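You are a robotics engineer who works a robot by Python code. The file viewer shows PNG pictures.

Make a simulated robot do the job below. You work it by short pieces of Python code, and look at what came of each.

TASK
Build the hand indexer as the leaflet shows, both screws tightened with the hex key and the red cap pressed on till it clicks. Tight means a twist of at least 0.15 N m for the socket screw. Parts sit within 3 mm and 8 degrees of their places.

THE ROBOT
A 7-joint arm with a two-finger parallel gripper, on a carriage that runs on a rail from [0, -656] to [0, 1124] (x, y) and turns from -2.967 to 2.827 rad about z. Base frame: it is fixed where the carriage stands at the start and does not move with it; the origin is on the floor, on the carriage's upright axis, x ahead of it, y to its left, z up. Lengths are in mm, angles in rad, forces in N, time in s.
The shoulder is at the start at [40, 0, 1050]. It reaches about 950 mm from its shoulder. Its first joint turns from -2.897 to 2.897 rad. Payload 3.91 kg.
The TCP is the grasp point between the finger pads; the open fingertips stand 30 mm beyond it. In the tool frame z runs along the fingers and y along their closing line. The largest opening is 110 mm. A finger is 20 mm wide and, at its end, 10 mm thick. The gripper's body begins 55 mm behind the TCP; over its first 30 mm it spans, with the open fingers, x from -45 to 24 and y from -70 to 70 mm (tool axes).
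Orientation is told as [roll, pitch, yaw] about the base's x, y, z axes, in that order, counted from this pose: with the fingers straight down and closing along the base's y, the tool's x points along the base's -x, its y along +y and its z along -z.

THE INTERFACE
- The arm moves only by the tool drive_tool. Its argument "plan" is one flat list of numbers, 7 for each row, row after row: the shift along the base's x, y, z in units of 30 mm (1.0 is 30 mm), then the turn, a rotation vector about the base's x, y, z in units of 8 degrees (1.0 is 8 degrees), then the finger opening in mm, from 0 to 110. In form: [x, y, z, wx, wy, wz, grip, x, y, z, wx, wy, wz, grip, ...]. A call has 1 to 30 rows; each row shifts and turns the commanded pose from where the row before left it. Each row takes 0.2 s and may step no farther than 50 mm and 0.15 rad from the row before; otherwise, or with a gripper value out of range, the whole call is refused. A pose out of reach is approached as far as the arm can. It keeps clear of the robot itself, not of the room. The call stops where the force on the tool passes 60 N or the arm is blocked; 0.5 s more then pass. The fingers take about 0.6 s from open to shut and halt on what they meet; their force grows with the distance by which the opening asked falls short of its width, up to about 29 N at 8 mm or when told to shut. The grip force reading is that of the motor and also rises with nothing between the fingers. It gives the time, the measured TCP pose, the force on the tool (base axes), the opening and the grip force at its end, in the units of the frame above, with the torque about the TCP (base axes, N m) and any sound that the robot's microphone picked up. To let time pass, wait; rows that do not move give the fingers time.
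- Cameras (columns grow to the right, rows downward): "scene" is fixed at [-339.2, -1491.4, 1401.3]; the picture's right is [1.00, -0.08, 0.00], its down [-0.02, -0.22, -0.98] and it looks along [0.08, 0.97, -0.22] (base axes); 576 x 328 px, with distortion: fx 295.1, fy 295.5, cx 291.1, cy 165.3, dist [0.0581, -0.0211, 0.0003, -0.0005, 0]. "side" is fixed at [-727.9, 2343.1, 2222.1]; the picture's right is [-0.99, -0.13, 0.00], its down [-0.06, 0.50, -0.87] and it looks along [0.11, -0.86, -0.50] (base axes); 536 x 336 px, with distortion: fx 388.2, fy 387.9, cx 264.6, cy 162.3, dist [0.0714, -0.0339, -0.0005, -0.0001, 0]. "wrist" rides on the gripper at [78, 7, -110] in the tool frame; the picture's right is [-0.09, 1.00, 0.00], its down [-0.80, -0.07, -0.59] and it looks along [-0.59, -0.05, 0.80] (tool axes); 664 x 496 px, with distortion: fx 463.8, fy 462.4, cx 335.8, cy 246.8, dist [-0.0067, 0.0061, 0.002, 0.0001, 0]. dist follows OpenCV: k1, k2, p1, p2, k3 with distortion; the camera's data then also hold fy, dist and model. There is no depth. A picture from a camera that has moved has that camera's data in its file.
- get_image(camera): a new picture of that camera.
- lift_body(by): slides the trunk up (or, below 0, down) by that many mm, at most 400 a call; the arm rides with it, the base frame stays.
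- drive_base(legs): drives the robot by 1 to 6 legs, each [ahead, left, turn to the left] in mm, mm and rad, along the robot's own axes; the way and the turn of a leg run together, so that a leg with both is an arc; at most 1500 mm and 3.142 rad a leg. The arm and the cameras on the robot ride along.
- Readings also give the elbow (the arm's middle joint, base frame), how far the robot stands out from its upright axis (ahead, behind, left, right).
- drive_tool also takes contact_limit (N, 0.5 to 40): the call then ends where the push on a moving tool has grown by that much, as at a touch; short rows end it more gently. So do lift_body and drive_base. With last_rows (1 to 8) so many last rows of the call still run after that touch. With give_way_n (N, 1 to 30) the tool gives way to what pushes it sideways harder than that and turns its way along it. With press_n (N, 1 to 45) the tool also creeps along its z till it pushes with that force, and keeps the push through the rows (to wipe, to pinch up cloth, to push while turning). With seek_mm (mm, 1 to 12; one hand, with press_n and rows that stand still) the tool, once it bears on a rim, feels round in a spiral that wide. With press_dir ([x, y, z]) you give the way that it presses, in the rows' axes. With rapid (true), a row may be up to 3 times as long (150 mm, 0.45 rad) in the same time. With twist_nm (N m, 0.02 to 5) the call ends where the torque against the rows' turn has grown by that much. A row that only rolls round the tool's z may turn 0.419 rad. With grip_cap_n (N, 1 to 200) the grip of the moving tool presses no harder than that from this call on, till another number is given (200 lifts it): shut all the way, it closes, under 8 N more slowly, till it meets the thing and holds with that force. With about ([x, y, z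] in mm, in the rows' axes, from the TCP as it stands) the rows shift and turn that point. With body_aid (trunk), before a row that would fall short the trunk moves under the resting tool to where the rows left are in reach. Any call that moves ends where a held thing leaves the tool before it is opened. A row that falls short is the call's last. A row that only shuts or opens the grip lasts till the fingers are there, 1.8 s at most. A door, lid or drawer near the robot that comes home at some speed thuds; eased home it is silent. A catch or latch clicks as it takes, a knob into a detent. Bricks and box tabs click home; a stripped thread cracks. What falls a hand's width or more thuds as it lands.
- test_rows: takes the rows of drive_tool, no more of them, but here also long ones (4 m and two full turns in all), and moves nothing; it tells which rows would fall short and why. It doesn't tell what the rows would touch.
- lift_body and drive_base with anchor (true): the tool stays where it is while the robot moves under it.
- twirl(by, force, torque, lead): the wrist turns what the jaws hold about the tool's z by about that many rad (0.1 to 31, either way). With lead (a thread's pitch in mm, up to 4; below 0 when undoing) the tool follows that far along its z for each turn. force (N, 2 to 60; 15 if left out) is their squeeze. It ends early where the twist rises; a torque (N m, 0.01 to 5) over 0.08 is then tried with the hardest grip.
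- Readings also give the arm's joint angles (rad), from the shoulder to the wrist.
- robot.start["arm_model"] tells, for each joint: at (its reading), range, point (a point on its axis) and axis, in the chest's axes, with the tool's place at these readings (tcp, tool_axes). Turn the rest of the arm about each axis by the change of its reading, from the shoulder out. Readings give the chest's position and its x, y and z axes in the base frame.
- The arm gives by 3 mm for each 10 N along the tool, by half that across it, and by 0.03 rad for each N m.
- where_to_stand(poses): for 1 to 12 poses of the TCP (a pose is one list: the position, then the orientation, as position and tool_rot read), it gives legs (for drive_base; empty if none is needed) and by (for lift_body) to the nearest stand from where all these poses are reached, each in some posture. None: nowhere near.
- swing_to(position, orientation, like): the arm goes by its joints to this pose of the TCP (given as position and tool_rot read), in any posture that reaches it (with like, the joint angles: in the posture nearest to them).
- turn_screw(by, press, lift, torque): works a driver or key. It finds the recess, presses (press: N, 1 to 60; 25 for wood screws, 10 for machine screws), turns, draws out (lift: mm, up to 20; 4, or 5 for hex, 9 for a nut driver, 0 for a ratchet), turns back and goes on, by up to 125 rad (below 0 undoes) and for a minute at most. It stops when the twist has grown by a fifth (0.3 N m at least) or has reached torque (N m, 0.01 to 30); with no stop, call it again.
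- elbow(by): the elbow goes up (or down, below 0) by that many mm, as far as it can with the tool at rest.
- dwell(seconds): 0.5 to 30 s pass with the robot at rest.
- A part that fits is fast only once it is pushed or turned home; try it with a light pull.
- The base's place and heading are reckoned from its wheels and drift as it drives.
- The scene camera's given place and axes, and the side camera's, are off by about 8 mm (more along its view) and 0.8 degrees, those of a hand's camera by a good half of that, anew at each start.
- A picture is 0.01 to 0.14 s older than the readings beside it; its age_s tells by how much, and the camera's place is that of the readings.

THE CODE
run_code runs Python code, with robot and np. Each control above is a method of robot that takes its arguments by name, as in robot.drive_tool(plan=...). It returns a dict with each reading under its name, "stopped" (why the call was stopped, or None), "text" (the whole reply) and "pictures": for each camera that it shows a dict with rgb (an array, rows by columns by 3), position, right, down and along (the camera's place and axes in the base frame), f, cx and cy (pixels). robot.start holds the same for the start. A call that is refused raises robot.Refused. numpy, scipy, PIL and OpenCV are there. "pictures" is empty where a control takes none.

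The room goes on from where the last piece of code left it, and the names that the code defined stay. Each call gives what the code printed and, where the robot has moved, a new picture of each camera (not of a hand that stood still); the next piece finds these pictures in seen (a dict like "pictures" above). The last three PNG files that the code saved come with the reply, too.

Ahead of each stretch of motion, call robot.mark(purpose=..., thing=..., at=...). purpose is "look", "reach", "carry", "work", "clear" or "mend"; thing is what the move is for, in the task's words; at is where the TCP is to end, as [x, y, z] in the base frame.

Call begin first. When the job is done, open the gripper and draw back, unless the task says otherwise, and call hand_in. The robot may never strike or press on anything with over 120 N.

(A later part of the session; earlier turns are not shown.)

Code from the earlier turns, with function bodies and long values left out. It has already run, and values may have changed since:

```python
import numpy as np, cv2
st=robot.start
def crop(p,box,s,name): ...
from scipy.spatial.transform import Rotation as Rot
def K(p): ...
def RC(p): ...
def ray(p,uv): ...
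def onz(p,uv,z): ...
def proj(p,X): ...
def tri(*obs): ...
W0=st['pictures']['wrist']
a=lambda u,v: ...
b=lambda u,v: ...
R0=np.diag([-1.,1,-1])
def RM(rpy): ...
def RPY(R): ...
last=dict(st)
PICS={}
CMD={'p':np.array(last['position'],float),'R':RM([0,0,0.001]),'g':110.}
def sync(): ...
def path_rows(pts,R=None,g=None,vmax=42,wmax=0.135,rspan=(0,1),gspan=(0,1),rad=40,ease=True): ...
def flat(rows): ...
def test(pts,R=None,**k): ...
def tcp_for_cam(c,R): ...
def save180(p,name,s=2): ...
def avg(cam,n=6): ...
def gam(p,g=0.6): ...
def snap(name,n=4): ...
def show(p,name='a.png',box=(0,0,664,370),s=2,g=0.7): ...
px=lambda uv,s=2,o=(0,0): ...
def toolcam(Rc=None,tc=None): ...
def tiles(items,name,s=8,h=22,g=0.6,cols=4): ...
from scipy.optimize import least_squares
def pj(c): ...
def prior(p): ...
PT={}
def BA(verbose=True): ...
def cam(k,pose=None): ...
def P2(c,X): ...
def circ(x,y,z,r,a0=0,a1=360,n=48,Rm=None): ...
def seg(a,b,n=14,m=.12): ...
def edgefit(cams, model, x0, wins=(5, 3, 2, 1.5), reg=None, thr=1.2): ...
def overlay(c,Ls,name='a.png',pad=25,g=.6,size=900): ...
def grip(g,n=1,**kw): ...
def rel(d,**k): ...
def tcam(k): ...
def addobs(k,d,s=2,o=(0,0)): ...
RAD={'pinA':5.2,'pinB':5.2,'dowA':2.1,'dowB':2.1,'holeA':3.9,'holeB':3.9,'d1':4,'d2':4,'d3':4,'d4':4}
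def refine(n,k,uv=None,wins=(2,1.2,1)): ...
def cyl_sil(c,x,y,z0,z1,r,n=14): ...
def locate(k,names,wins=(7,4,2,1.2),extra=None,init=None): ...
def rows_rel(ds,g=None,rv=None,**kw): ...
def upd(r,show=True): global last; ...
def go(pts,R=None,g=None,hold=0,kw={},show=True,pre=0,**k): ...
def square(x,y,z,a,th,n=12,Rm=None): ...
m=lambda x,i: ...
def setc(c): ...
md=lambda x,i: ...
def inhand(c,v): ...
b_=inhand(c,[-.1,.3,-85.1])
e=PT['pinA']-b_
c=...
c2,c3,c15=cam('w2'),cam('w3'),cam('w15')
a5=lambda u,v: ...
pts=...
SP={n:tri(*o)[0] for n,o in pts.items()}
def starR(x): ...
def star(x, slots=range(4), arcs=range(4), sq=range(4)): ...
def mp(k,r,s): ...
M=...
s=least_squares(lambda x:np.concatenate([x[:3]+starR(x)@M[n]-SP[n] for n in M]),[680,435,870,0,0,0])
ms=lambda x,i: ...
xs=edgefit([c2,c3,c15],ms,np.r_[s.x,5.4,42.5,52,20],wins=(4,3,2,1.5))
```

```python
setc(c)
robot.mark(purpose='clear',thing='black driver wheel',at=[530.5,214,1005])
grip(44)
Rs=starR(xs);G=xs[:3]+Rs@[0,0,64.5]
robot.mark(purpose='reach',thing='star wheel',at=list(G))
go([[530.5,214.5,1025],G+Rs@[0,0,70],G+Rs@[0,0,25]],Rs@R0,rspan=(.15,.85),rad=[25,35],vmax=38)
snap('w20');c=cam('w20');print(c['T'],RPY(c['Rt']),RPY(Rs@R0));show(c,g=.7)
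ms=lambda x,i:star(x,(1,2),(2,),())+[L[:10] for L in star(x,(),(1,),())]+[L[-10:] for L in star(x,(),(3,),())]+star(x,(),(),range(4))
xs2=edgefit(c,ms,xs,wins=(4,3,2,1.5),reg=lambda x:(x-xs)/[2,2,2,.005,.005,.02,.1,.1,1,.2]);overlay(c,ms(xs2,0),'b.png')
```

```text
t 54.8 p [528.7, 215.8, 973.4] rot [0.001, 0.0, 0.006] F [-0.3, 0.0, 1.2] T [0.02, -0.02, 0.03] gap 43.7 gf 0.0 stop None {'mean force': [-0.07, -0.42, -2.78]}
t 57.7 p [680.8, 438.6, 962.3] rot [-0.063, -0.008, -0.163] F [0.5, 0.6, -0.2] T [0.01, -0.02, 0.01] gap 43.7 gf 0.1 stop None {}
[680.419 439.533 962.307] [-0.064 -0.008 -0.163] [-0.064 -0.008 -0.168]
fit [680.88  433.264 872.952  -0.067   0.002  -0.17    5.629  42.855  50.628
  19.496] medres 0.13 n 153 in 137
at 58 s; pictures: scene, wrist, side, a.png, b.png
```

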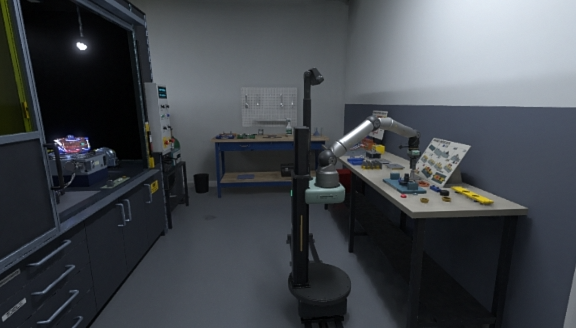

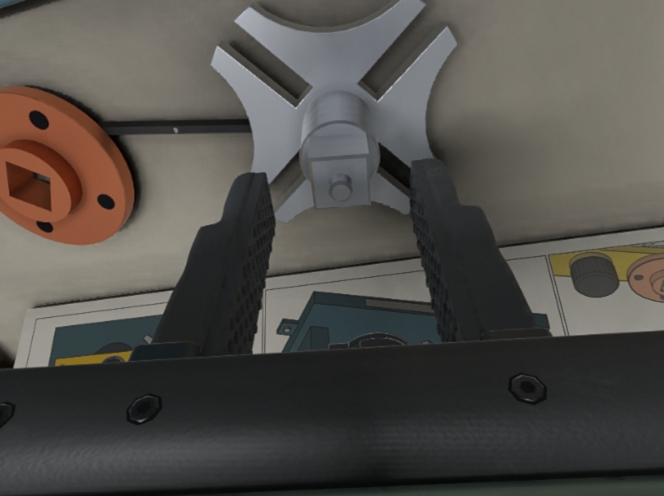

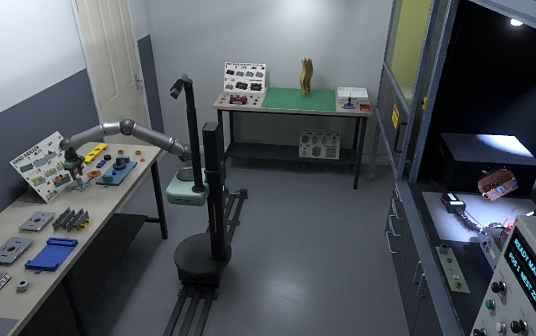

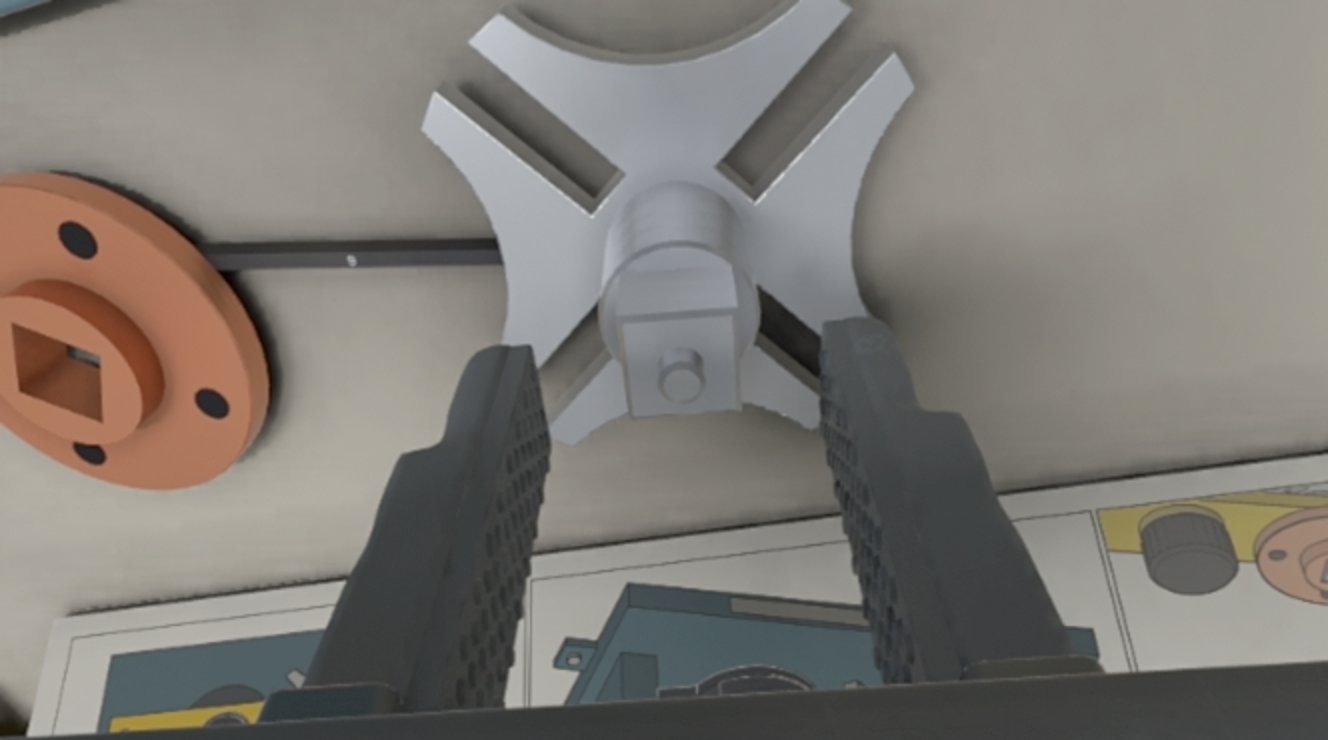

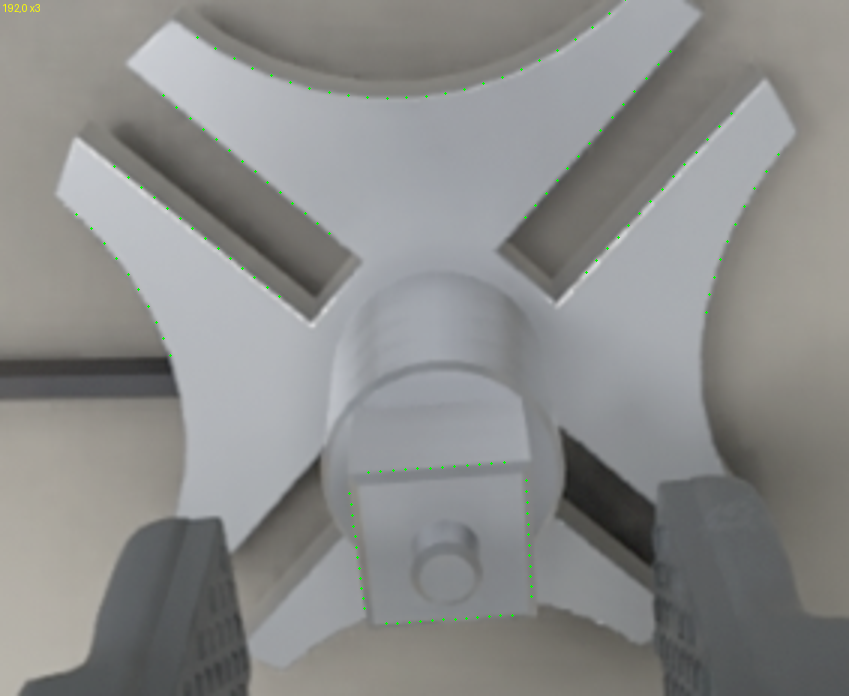

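```python
def fine(target,R=None,lim=6,step=5,g=None,tail=0,**kw):
    d=np.array(target,float)-CMD['p'];rv=np.zeros(3) if R is None else Rot.from_matrix(R@CMD['R'].T).as_rotvec()
    n=max(2,int(np.ceil(np.linalg.norm(d)/step)),int(np.ceil(np.linalg.norm(rv)/.08)))
    return rows_rel([list(d/n)+list(rv/n)]*n,g=g,contact_limit=lim,**kw)
setc(c);Rs=starR(xs2);G=xs2[:3]+Rs@[0,0,64.5]
fine(G,Rs@R0)
grip(0)
robot.mark(purpose='carry',thing='star wheel',at=[530.5,294.3,970])
go([G+[0,0,95],[530.5,294.3,1030],[530.5,294.3,999]],RM([0,0,0]),rspan=(.2,.85),rad=[35,22],vmax=32)
snap('w21');c=cam('w21');print(c['T']);show(c,g=.7)
xh=edgefit(tcam('w21'),ms,np.r_[0,0,-64.5,0,0,0,xs2[6:]],wins=(6,4,3,2,1.5),reg=lambda x:(x-np.r_[0,0,-64.5,0,0,0,xs2[6:]])/[2,2,2,.02,.02,.02,.1,.1,.3,.2]);overlay(tcam('w21'),ms(xh,0),'b.png')
c=locate('w21',['holeB','dowB'],wins=(4,2,1.2));overlay(c,[circ(*PT[n],RAD[n]) for n in ['holeB','dowB']]+[circ(*PT['pinA'][:2],904.8,41.74)],'c.png',size=1300)
```

```text
t 59.4 p [681.0, 438.6, 937.4] rot [-0.063, -0.008, -0.163] F [-0.7, 0.1, -0.6] T [-0.02, 0.02, -0.02] gap 43.7 gf 0.0 stop None {}
t 59.9 p [681.1, 438.4, 937.4] rot [-0.068, -0.008, -0.172] F [0.6, -0.5, 0.8] T [-0.08, 0.01, -0.04] gap 19.7 gf 29.4 stop None {'mean force': [0.16, -0.29, 0.1]}
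t 62.7 p [529.7, 294.3, 999.9] rot [0.003, -0.001, 0.004] F [0.3, -0.6, -6.0] T [-0.01, -0.03, 0.0] gap 19.7 gf 28.4 stop None {}
[ 529.4    294.157 1000.03 ]
fit [  0.148  -0.071 -64.357  -0.012  -0.022  -0.      5.609  42.85   51.914
  19.133] medres 0.13 n 158 in 145
fit [ 0.242  0.41   0.201 -0.001  0.002 -0.014] medres 0.17 n 70 in 70
w21 T [ 529.641  294.566 1000.231] rpy [ 0.003 -0.002  0.003] T-cmd [-0.859  0.266  1.231]
at 63 s; pictures: scene, wrist, side, a.png, b.png, c.png
```

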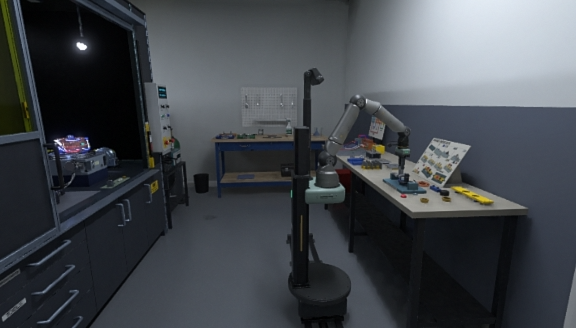

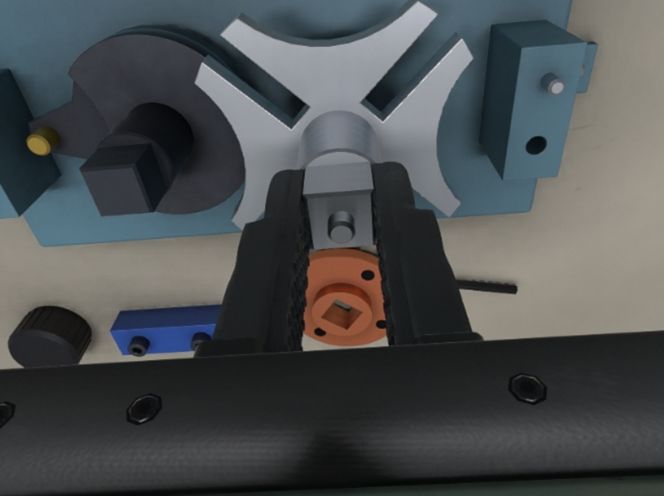

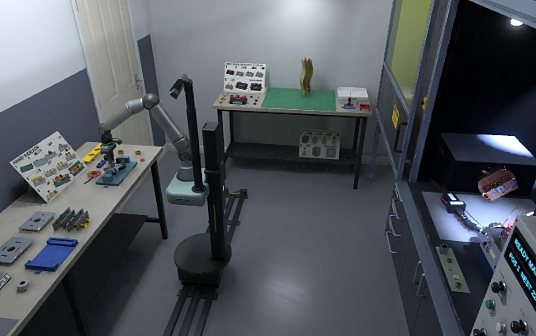

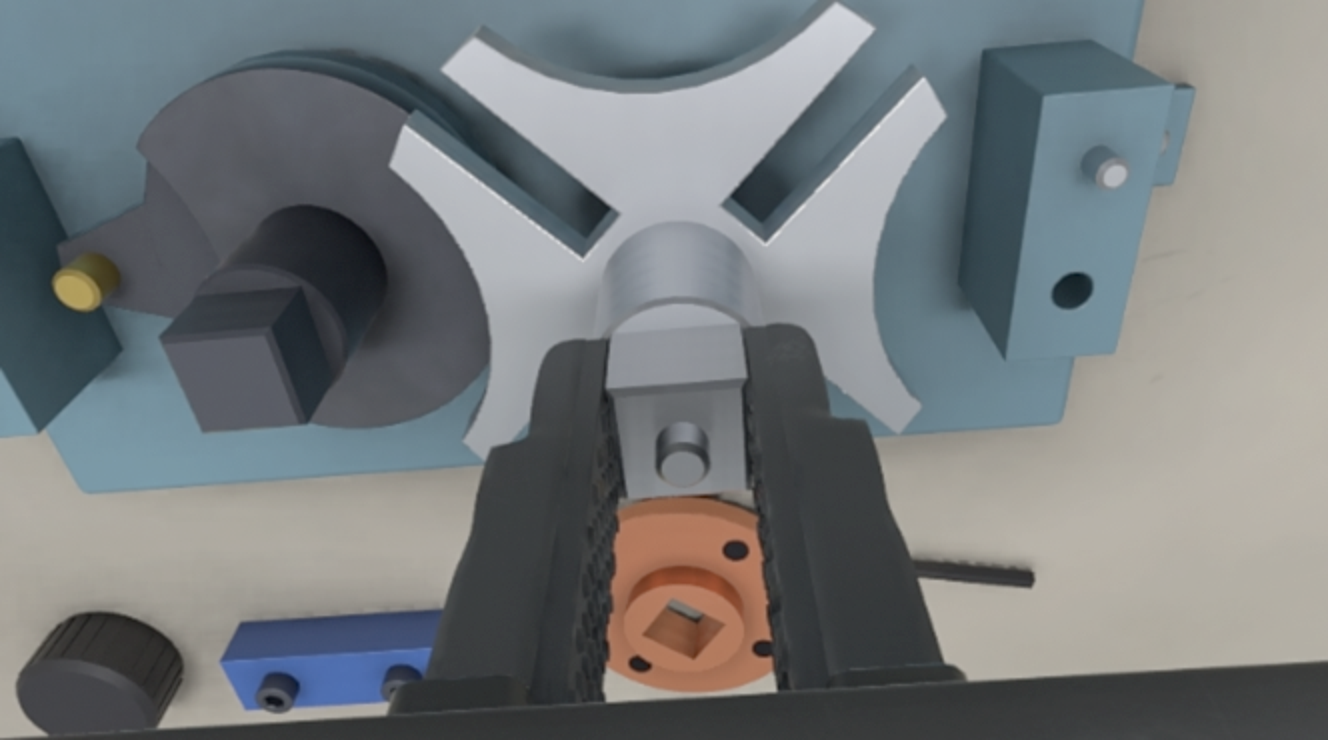

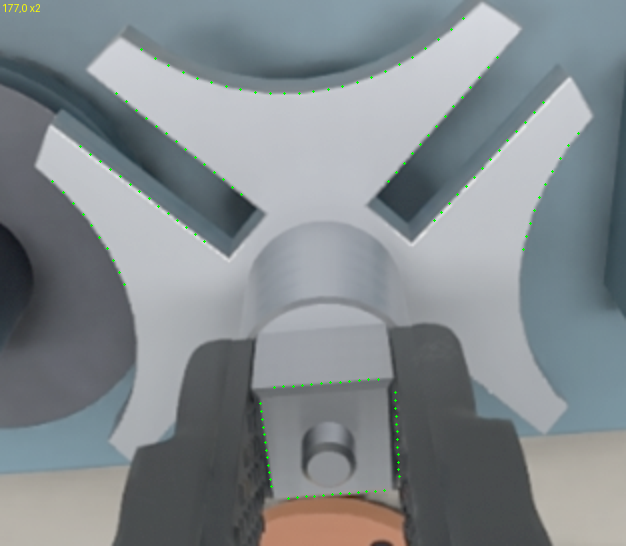

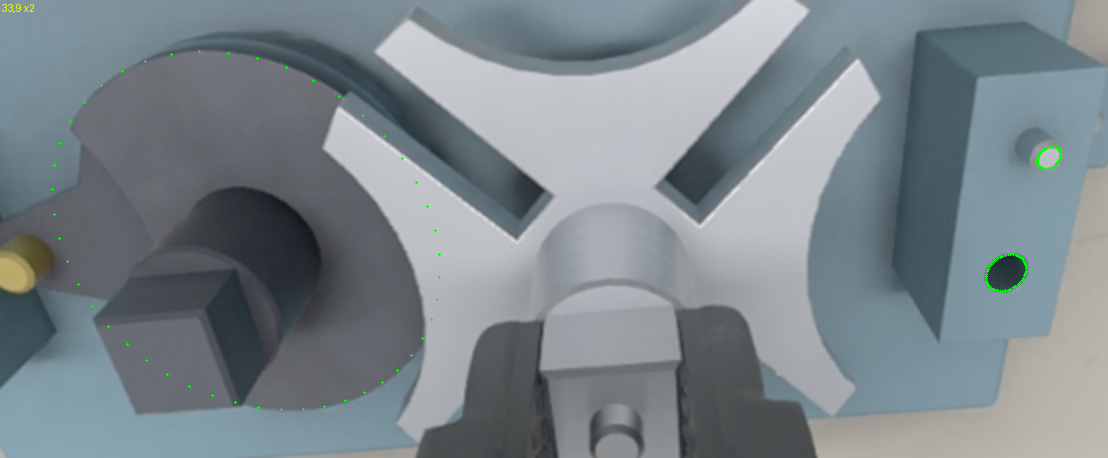

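```python
def ms2(x,i):
    R=starR(x)
    return star(x,(1,2),(2,),())+[L[:14] for L in star(x,(),(1,),())]+[L[-14:] for L in star(x,(),(3,),())]+[circ(*(x[:3]+R@[0,0,x[8]]),x[9],Rm=R,n=32),circ(*(x[:3]+R@[0,0,x[10]]),x[11],140,220,Rm=R,n=20)]
x0=np.r_[xs2[:8],57.3,3.3,32,14.5]
xa=edgefit(cam('w20'),ms2,x0,wins=(2,1.5,1),reg=lambda x:(x-x0)/[2,2,2,.001,.001,.02,.1,.1,2,1,2,1]);overlay(cam('w20'),ms2(xa,0)[-2:],'a.png')
x1=np.r_[0,0,-64.4,0,0,0,xa[6:]]
xh=edgefit(tcam('w21'),ms2,x1,wins=(2.5,1.5,1),reg=lambda x:(x-x1)/[2,2,1,.03,.03,.02,.1,.1,.01,.1,.01,.05]);overlay(tcam('w21'),ms2(xh,0)[-2:],'b.png')
```

```text
fit [680.754 433.256 873.278  -0.067   0.002  -0.171   5.625  42.894  56.592
   3.624  31.521  14.437] medres 0.12 n 165 in 158
fit [ -0.144  -0.188 -64.311  -0.004   0.002  -0.001   5.616  42.896  56.592
   3.942  31.521  14.458] medres 0.12 n 169 in 167
at 63 s; pictures: a.png, b.png
```

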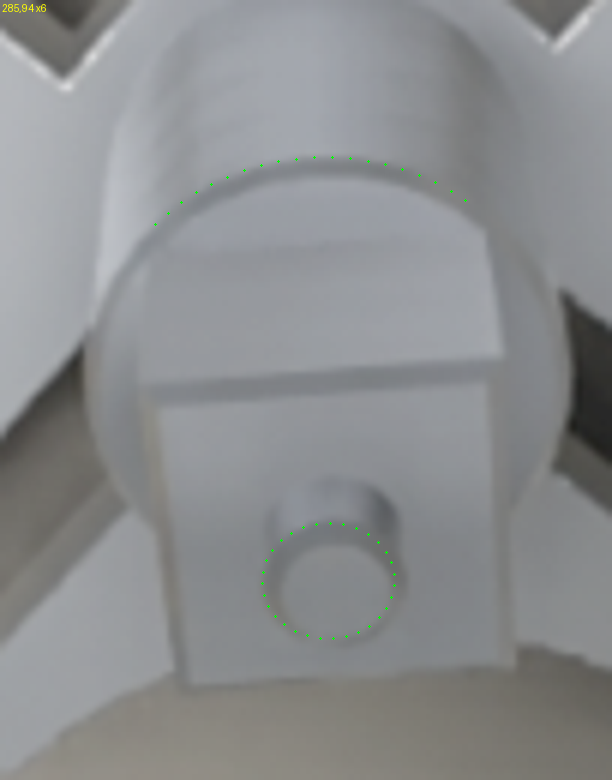

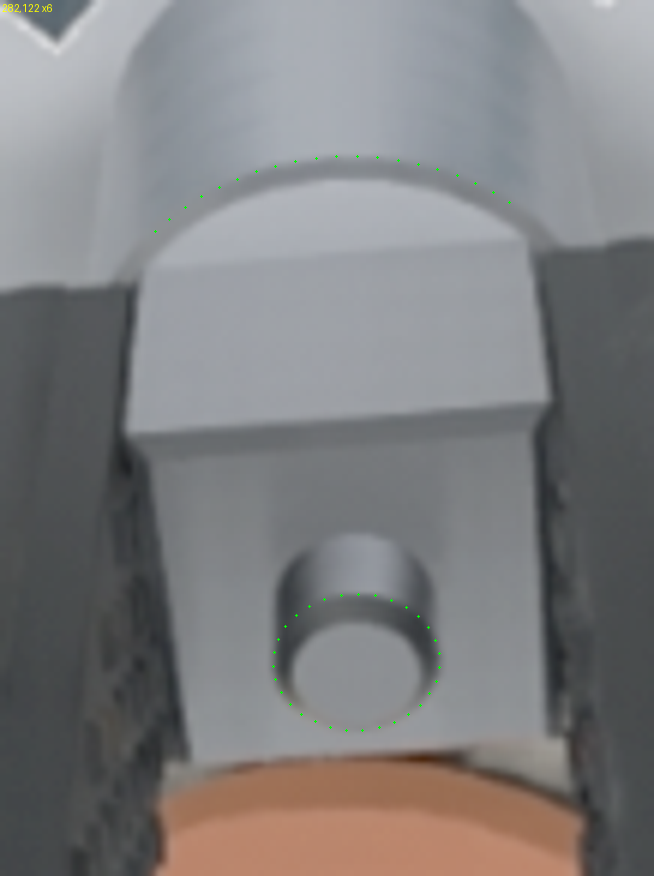

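```python
DISC=[circ(*PT['pinA'][:2],904.8,41.74,165,235,20),circ(*PT['pinA'][:2],904.8,41.74,5,55,16)]
c=locate('w21',['holeB','dowB'],wins=(2,1.5,1.2),extra=DISC)
v=[-.15,-.22,-73.3];b_=inhand(c,v);e=PT['pinB']-b_;print(b_,e);setc(c)
rows_rel([[e[0]/2,e[1]/2,(e[2]+2)/2]]*2,contact_limit=7)
snap('w22');c=locate('w22',['holeB','dowB'],wins=(3,1.5,1.2),extra=DISC)
b_=inhand(c,v);e=PT['pinB']-b_;print('bottom',b_,e)
if np.linalg.norm(e[:2])<1.2:
    setc(c)
    r=rows_rel([[e[0]*.7,e[1]*.7,-1],[0,0,-1.5],[0,0,-1.5],[0,0,-2],[0,0,-3],[0,0,-3]]+[[0,0,-2]]*9,contact_limit=6)
    snap('w23');c=locate('w23',['holeB','dowB'],wins=(4,2,1.2));show(c,g=.6);print(inhand(c,v))
```

```text
fit [ 0.223  0.358  0.261  0.007  0.015 -0.01 ] medres 0.18 n 103 in 84
w21 T [ 529.623  294.514 1000.291] rpy [ 0.003 -0.002  0.003] T-cmd [-0.877  0.214  1.291]
[529.627 294.486 926.99 ] [ 0.928 -0.196 -8.403]
t 63.5 p [531.3, 294.6, 993.5] rot [0.003, 0.0, 0.004] F [-0.2, 0.0, -5.4] T [0.0, -0.02, -0.03] gap 19.7 gf 28.8 stop None {}
fit [ 0.265 -0.512  0.08  -0.001  0.018 -0.016] medres 0.17 n 101 in 81
w22 T [531.791 294.437 993.217] rpy [ 0.003 -0.     0.004] T-cmd [ 1.241  0.119 -0.672]
bottom [531.671 294.43  919.916] [-1.117 -0.14  -1.328]
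t 66.7 p [531.0, 294.6, 970.5] rot [0.003, -0.001, 0.004] F [-1.4, -0.2, -5.5] T [0.01, -0.03, 0.01] gap 19.7 gf 28.7 stop stopped in row 13: the force on the tool changed by as much as was asked; the commanded pose now lies on the row's line, as far along as the tool got {}
fit [ 0.043  0.235 -0.226 -0.006  0.009 -0.01 ] medres 0.16 n 70 in 68
w23 T [530.771 294.223 970.265] rpy [ 0.002 -0.001  0.004] T-cmd [-0.229 -0.377 -0.235]
[530.695 294.16  896.965]
at 67 s; pictures: scene, wrist, side, a.png
```

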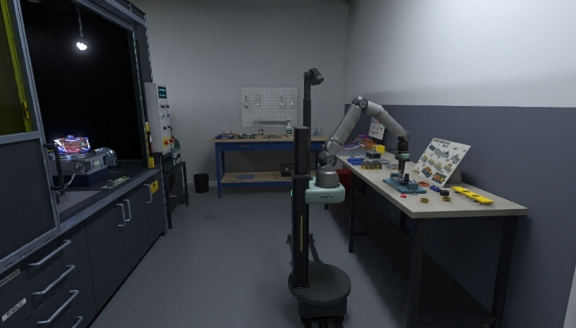

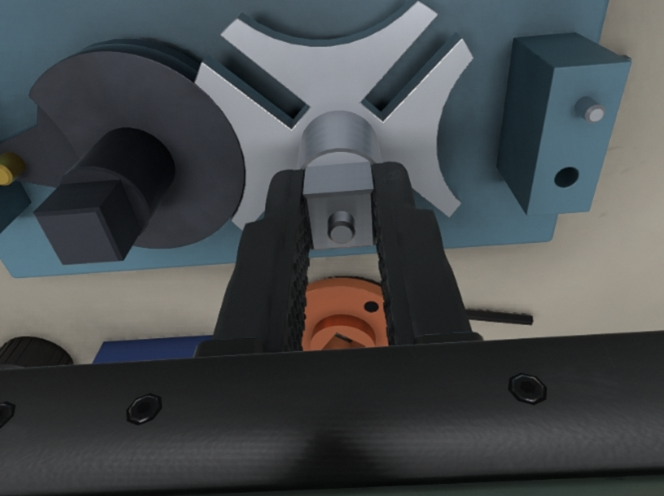

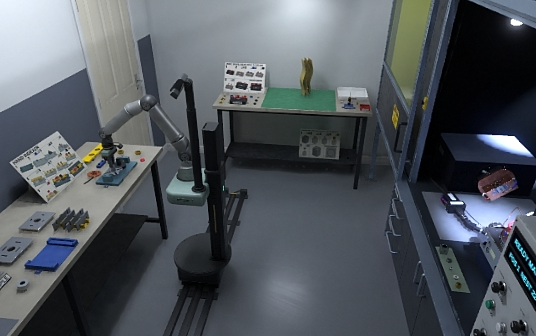

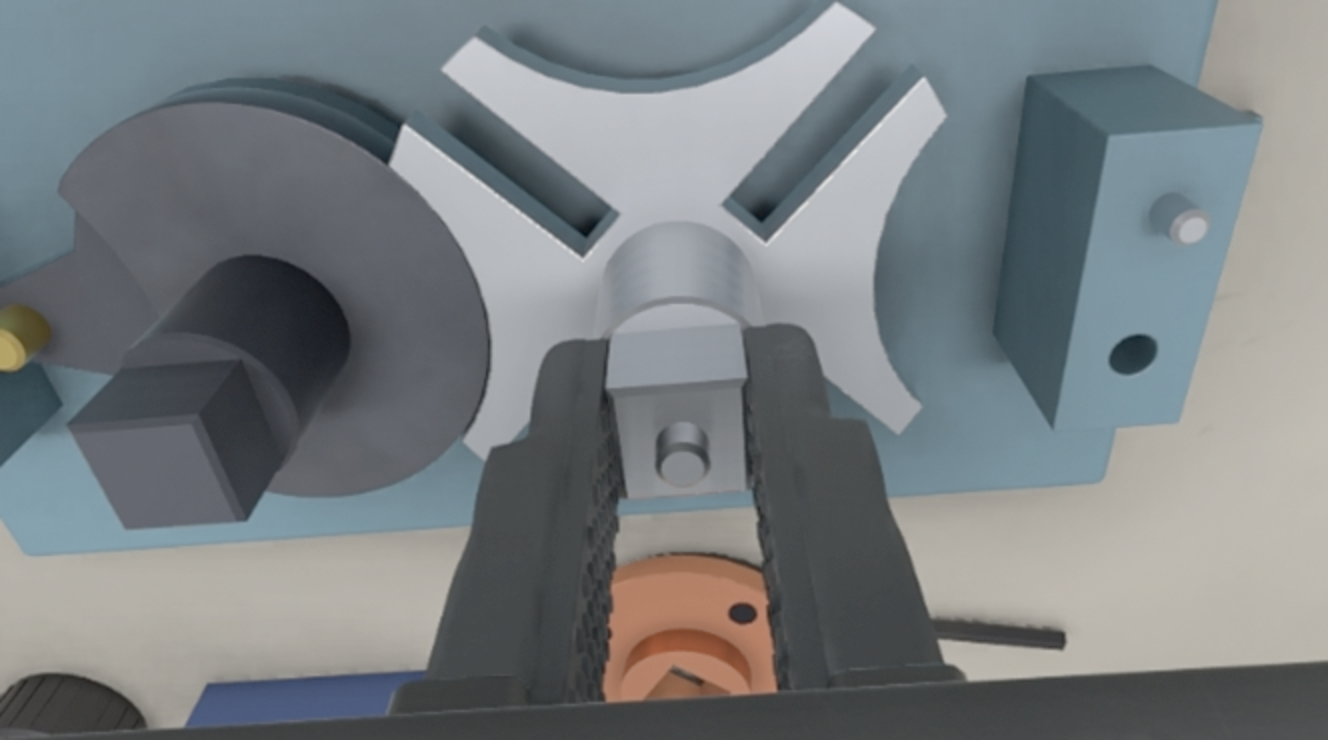

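```python
c1=cam('w1');W0['tcp']=np.array(st['position']);W0['rot']=np.array(st['tool_rot']);c0=cam('w0')
print(tri((c0,(431,309)),(c1,px((418,645.5)))),tri((c0,(430.3,325.8)),(c1,px((429,678)))))
for z in (882,):
  for n,uv in dict(h1=(418,645.5),d1=(429,678),d2=(847,615.5),h2=(846,649.5),c1=(391,627),c2=(413,693),c3=(871,597),c4=(868,667),b1=(563,651),b2=(701.5,642)).items(): print(n,onz(c1,px(uv),z))
crop(gam(c1),(180,270,450,360),5,'a.png');crop(gam(c0),(400,265,600,350),6,'b.png')
def wts(p,R): 
    r=robot.where_to_stand(poses=[list(map(float,p))+list(map(float,RPY(R)))]);return r['legs'],r['by']
Ry=lambda a:Rot.from_rotvec([0,a,0]).as_matrix();Rx=lambda a:Rot.from_rotvec([a,0,0]).as_matrix();Rz=lambda a:Rot.from_rotvec([0,0,a]).as_matrix()
for a in (.2,.3,.4,.5,.6):
    R=Ry(-a)@R0;tip=np.array([812,30,874]);print(a,wts(tip-R[:,2]*30,R))
for x in(740,750,760,770): print(x,wts([x,30,903],R0))
```

```text
(array([799.69 , -97.978, 880.025]), [0.4, 0.4]) (array([826.25 , -97.931, 880.614]), [0.3, 0.3])
h1 [797.157 -96.907 882.   ]
d1 [824.354 -97.175 882.   ]
d2 [794.307 146.042 882.   ]
h2 [821.324 146.195 882.   ]
c1 [ 781.376 -108.345  882.   ]
c2 [ 836.39  -109.816  882.   ]
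c3 [781.365 158.728 882.   ]
c4 [837.009 159.33  882.   ]
b1 [808.706 -15.274 882.   ]
b2 [808.213  64.226 882.   ]
0.2 (None, None)
0.3 ([[-0.2, -226.1, 0.0]], 0.0)
0.4 ([[-0.1, -150.0, 0.0]], 0.0)
0.5 ([[-0.1, -150.0, 0.0]], 0.0)
0.6 ([[-0.1, -150.0, 0.0]], 0.0)
740 ([[-0.1, -150.0, 0.0]], 0.0)
750 (None, None)
760 (None, None)
770 (None, None)
at 67 s; pictures: scene, wrist, side, a.png, b.png
```

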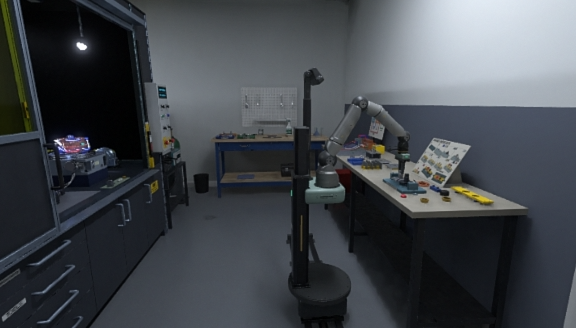

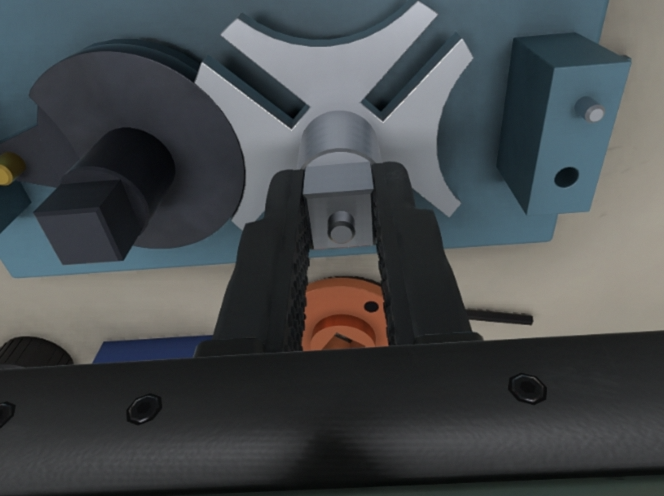

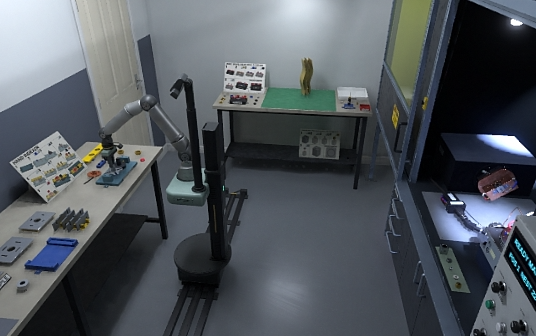

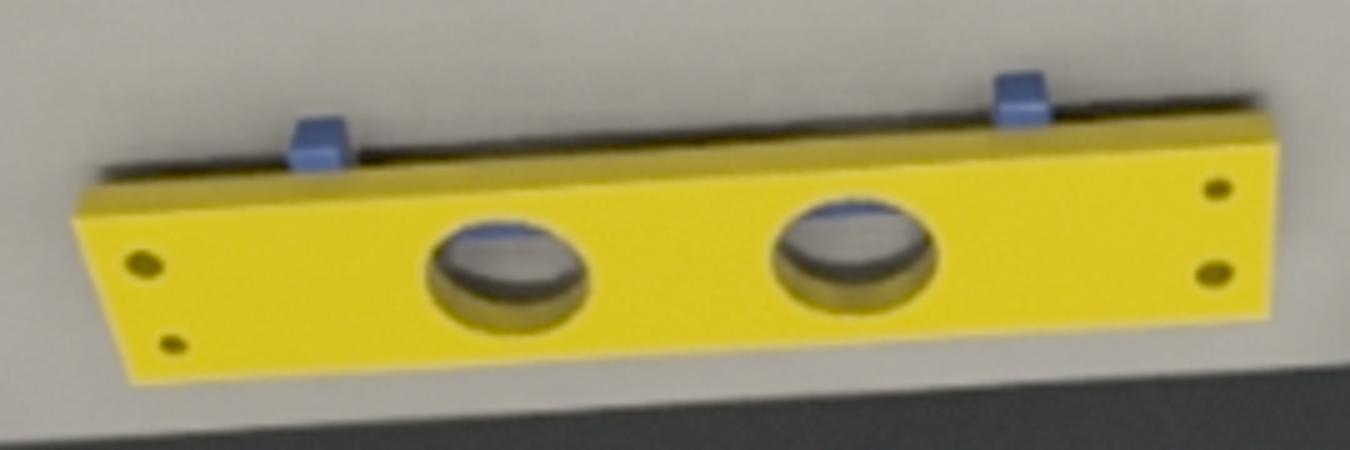

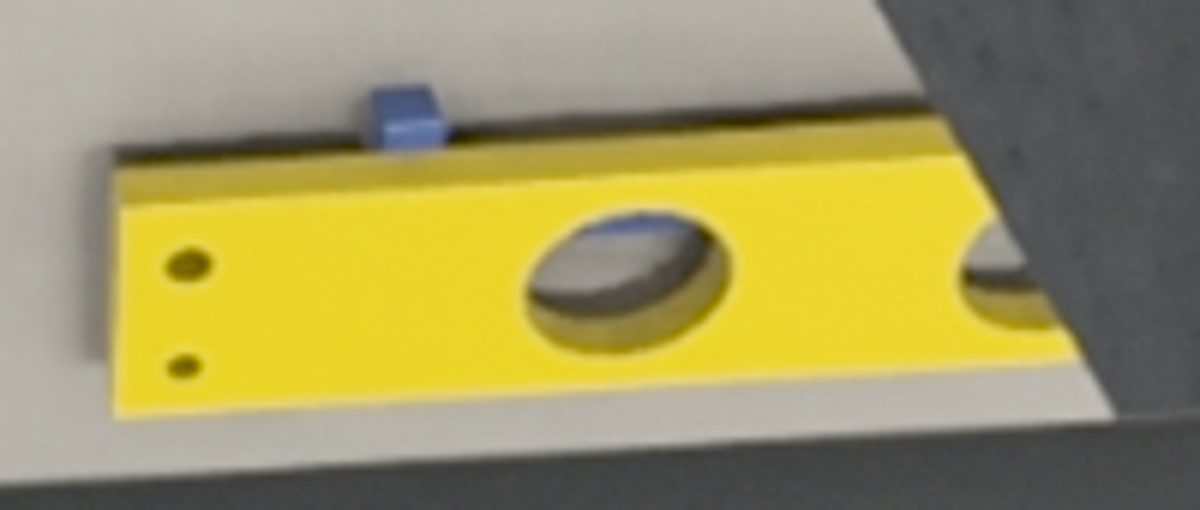

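```python
setc(c)
robot.mark(purpose='clear',thing='star wheel',at=[545,290,1020])
grip(44)
go([[530.7,294.2,1012],[560,285,1022]],g=70,gspan=(.5,1),rad=15,vmax=25)
robot.mark(purpose='reach',thing='yellow bridge',at=[806,24,898])
r=upd(robot.drive_base(legs=[[0,-229,0]]));print(r['robot x, y, heading'],r['chest position']);sync()
snap('w24');c=cam('w24');show(c)
for a in (.15,.18,.21,.24,.28):
    R=Ry(-a)@Rz(np.pi/2)@R0;G=np.array([810.5,24.3,875])-R[:,2]*23.5
    print(a,G,end=' ');test([G-R[:,2]*60,G],R)
```

```text
t 67.2 p [531.2, 294.6, 970.7] rot [0.005, -0.001, 0.004] F [-0.4, -0.9, 0.4] T [-0.02, 0.04, -0.02] gap 44.1 gf 0.0 stop None {'mean force': [0.29, 0.15, -1.67]}
t 68.4 p [558.9, 284.3, 1022.9] rot [0.005, 0.0, 0.004] F [-0.3, -0.3, 0.2] T [0.0, 0.02, 0.06] gap 69.5 gf 0.0 stop None {}
t 70.3 p [560.3, 54.3, 1022.9] rot [0.004, -0.001, -0.002] F [0.5, -0.4, -0.3] T [0.01, 0.01, 0.02] gap 69.5 gf 0.1 stop None {}
[2.1, 23.8, -0.001] [-0.5, 25.6, 1050.0]
0.15 [806.988  24.3   898.236] 14 every row is in reach
0.18 [806.293  24.3   898.12 ] 14 every row is in reach
0.21 [805.601  24.3   897.984] 14 every row is in reach
0.24 [804.914  24.3   897.826] 14 every row is in reach
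0.28 [804.006  24.3   897.585] 14 every row is in reach
at 70 s; pictures: scene, wrist, side, a.png
```

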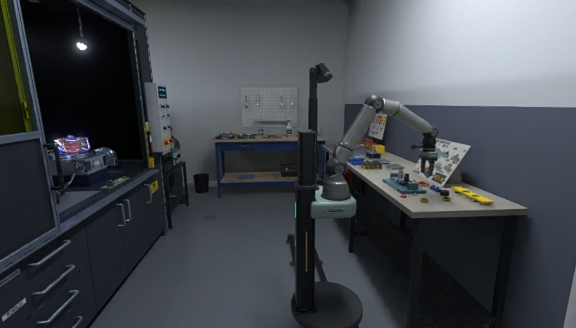

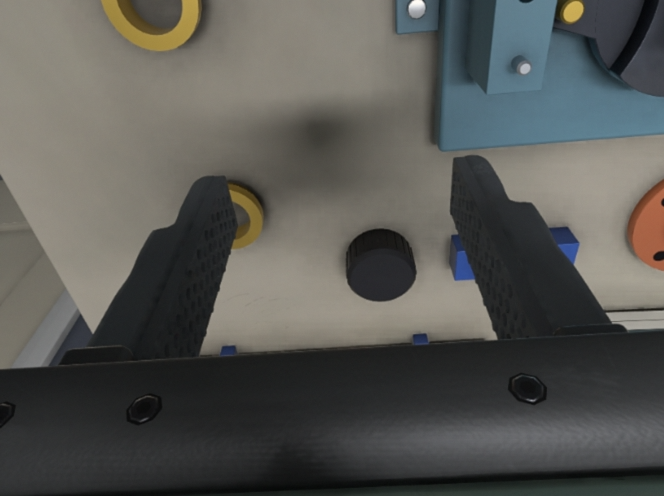

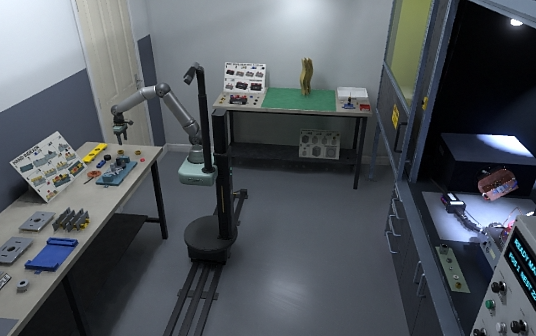

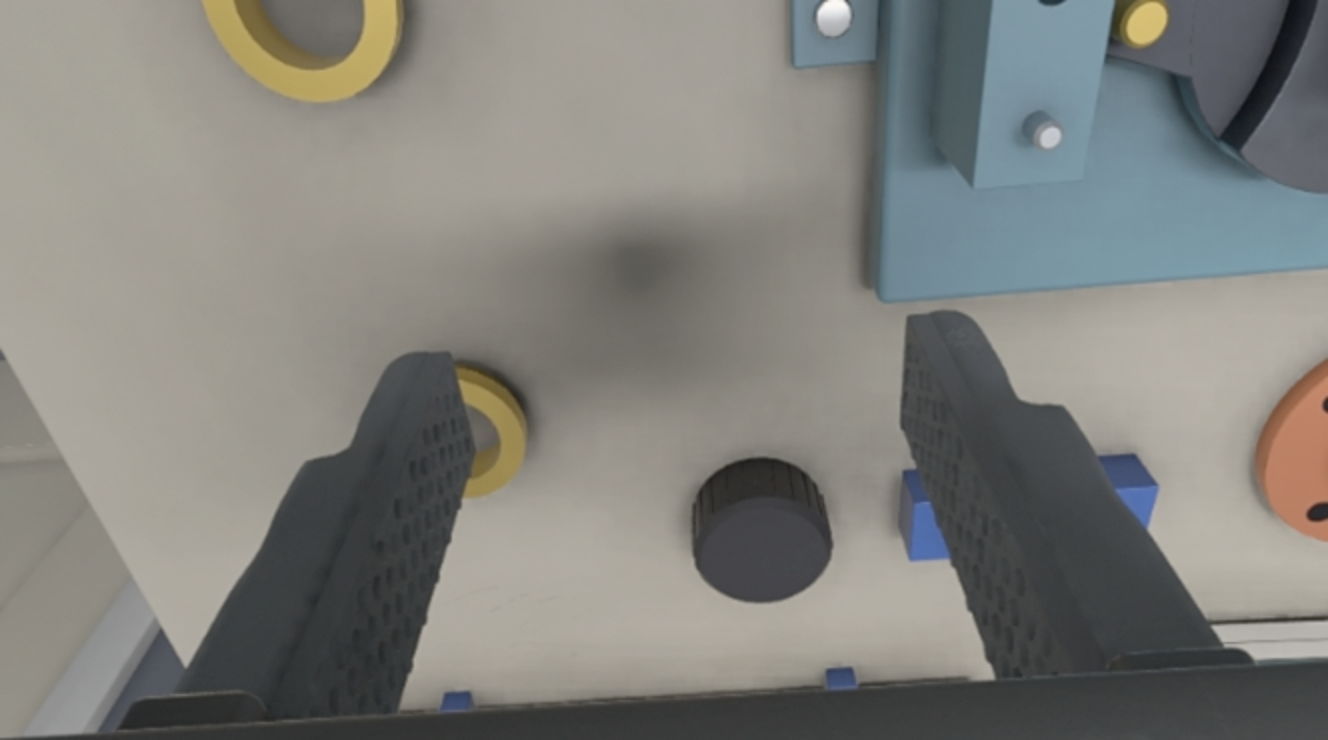

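```python
AB=.19;RB=Ry(-AB)@Rz(np.pi/2)@R0;G=np.array([810.5,24.3,875])-RB[:,2]*23.8
go([G-RB[:,2]*95,G-RB[:,2]*35],RB,rspan=(0,.9),rad=40,vmax=36,wmax=.148)
print(last['joint angles'],last['chest position'])
snap('w25');c=cam('w25');print(c['T']);show(c)
def brR(x): return Rot.from_rotvec(x[3:6]).as_matrix()
def bridge(x,ya=-50,yb=-12,holes=((-40,0,360),(40,0,360))):
    R=brR(x)
    return [x[:3]+seg([s*x[6],ya,0],[s*x[6],yb,0],20,0)@R.T for s in(-1,1)]+[x[:3]+circ(0,h,0,x[7],a0,a1)@R.T for h,a0,a1 in holes]
x0=np.array([810.5,24.3,880,0,0,0,27.7,19.2])
xb=edgefit(c,lambda x,i:bridge(x),x0,wins=(9,5,3,2,1.5),reg=lambda x:(x-x0)/[5,5,5,.002,.002,.05,1,1]);overlay(c,bridge(xb),'b.png')
```

```text
t 73.5 p [799.4, 24.9, 933.4] rot [-0.191, 0.0, 1.571] F [-0.3, -0.2, -0.5] T [0.0, 0.0, 0.03] gap 69.5 gf 0.1 stop None {}
[0.079, 1.154, 0.272, 0.639, -0.271, 1.18, -1.484] [-0.2, 25.9, 1049.5]
[799.635  25.333 933.304]
fit [809.399  24.693 881.66   -0.001   0.005  -0.002  28.138  19.189] medres 0.18 n 129 in 120
at 73 s; pictures: scene, wrist, side, a.png, b.png
```

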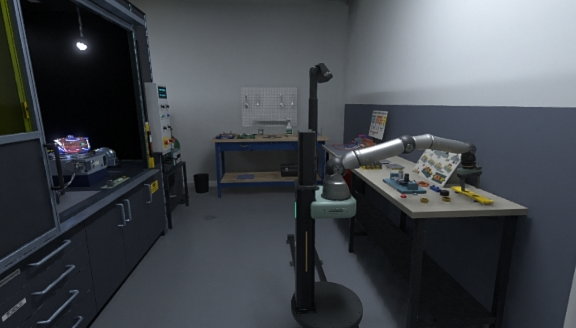

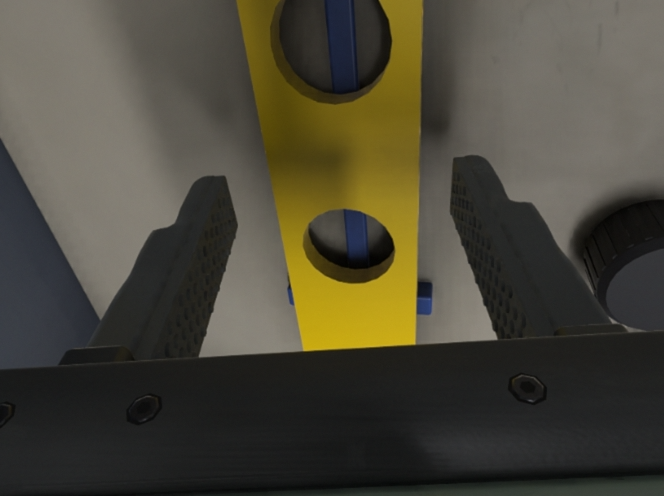

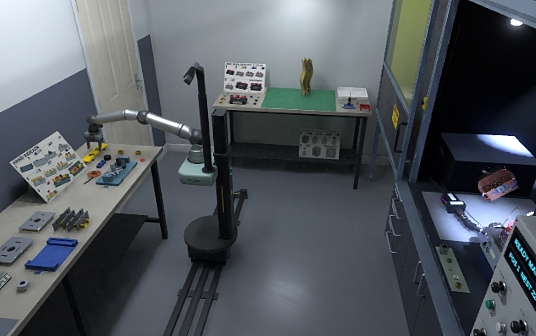

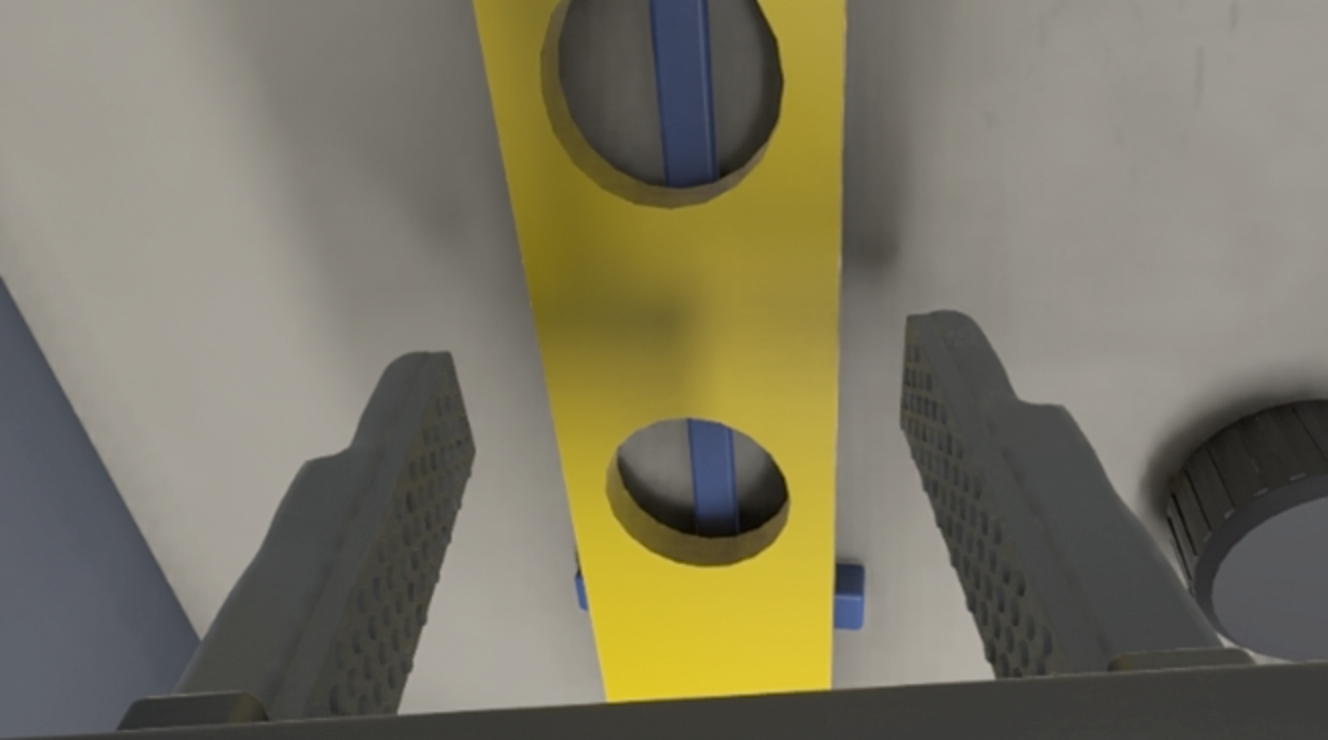

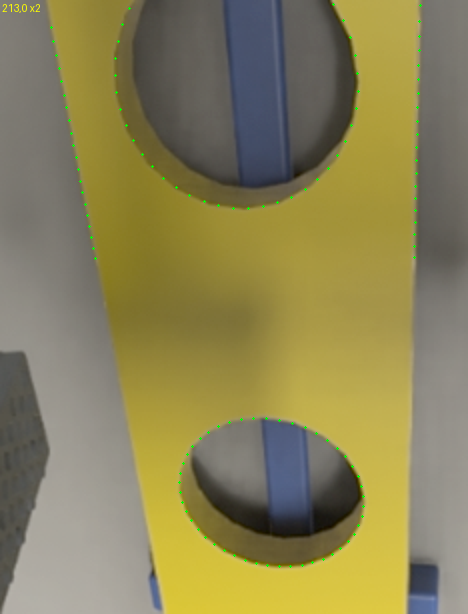

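```python
mt=lambda x,i:[circ(xb[0],xb[1]+h,xb[2]-x[0],xb[7],40,120,20) for h in(-40,40)]
th=edgefit(c,mt,[10.]);
AB=.15;RB=Ry(-AB)@Rz(np.pi/2)@R0;G=np.array([xb[0],xb[1],xb[2]-th[0]/2])-RB[:,2]*22.6
print(G,'lowest',G[2]-30*np.cos(AB)-(33+10)*np.sin(AB))
setc(c);CMD['R']=c['Rt']
r=fine(G,RB,g=66,lim=5);print(last['joint angles'])
snap('w26');c=cam('w26');print(c['T']);show(c)
x0=xb.copy()
xb=edgefit(c,lambda x,i:bridge(x),x0,wins=(9,5,3,2,1.5),reg=lambda x:(x-x0)/[5,5,5,.002,.002,.05,1,1])
print(c['Rt'].T@(xb[:3]-[0,0,th[0]/2]-c['T']))
```

```text
fit [10.014] medres 0.12 n 40 in 39
[806.022  24.693 898.999] lowest 862.9103776916746
t 76.0 p [805.0, 24.7, 898.7] rot [-0.154, -0.004, 1.568] F [-1.2, 0.6, 0.2] T [0.03, 0.03, 0.02] gap 65.6 gf 0.0 stop None {}
[0.061, 1.267, 0.269, 0.497, -0.269, 1.241, -1.503]
[804.607  25.063 898.437]
fit [809.668  25.121 880.53    0.      0.005  -0.001  28.047  19.206] medres 0.13 n 137 in 131
[-0.006 -1.496 23.418]
at 76 s; pictures: scene, wrist, side, a.png
```

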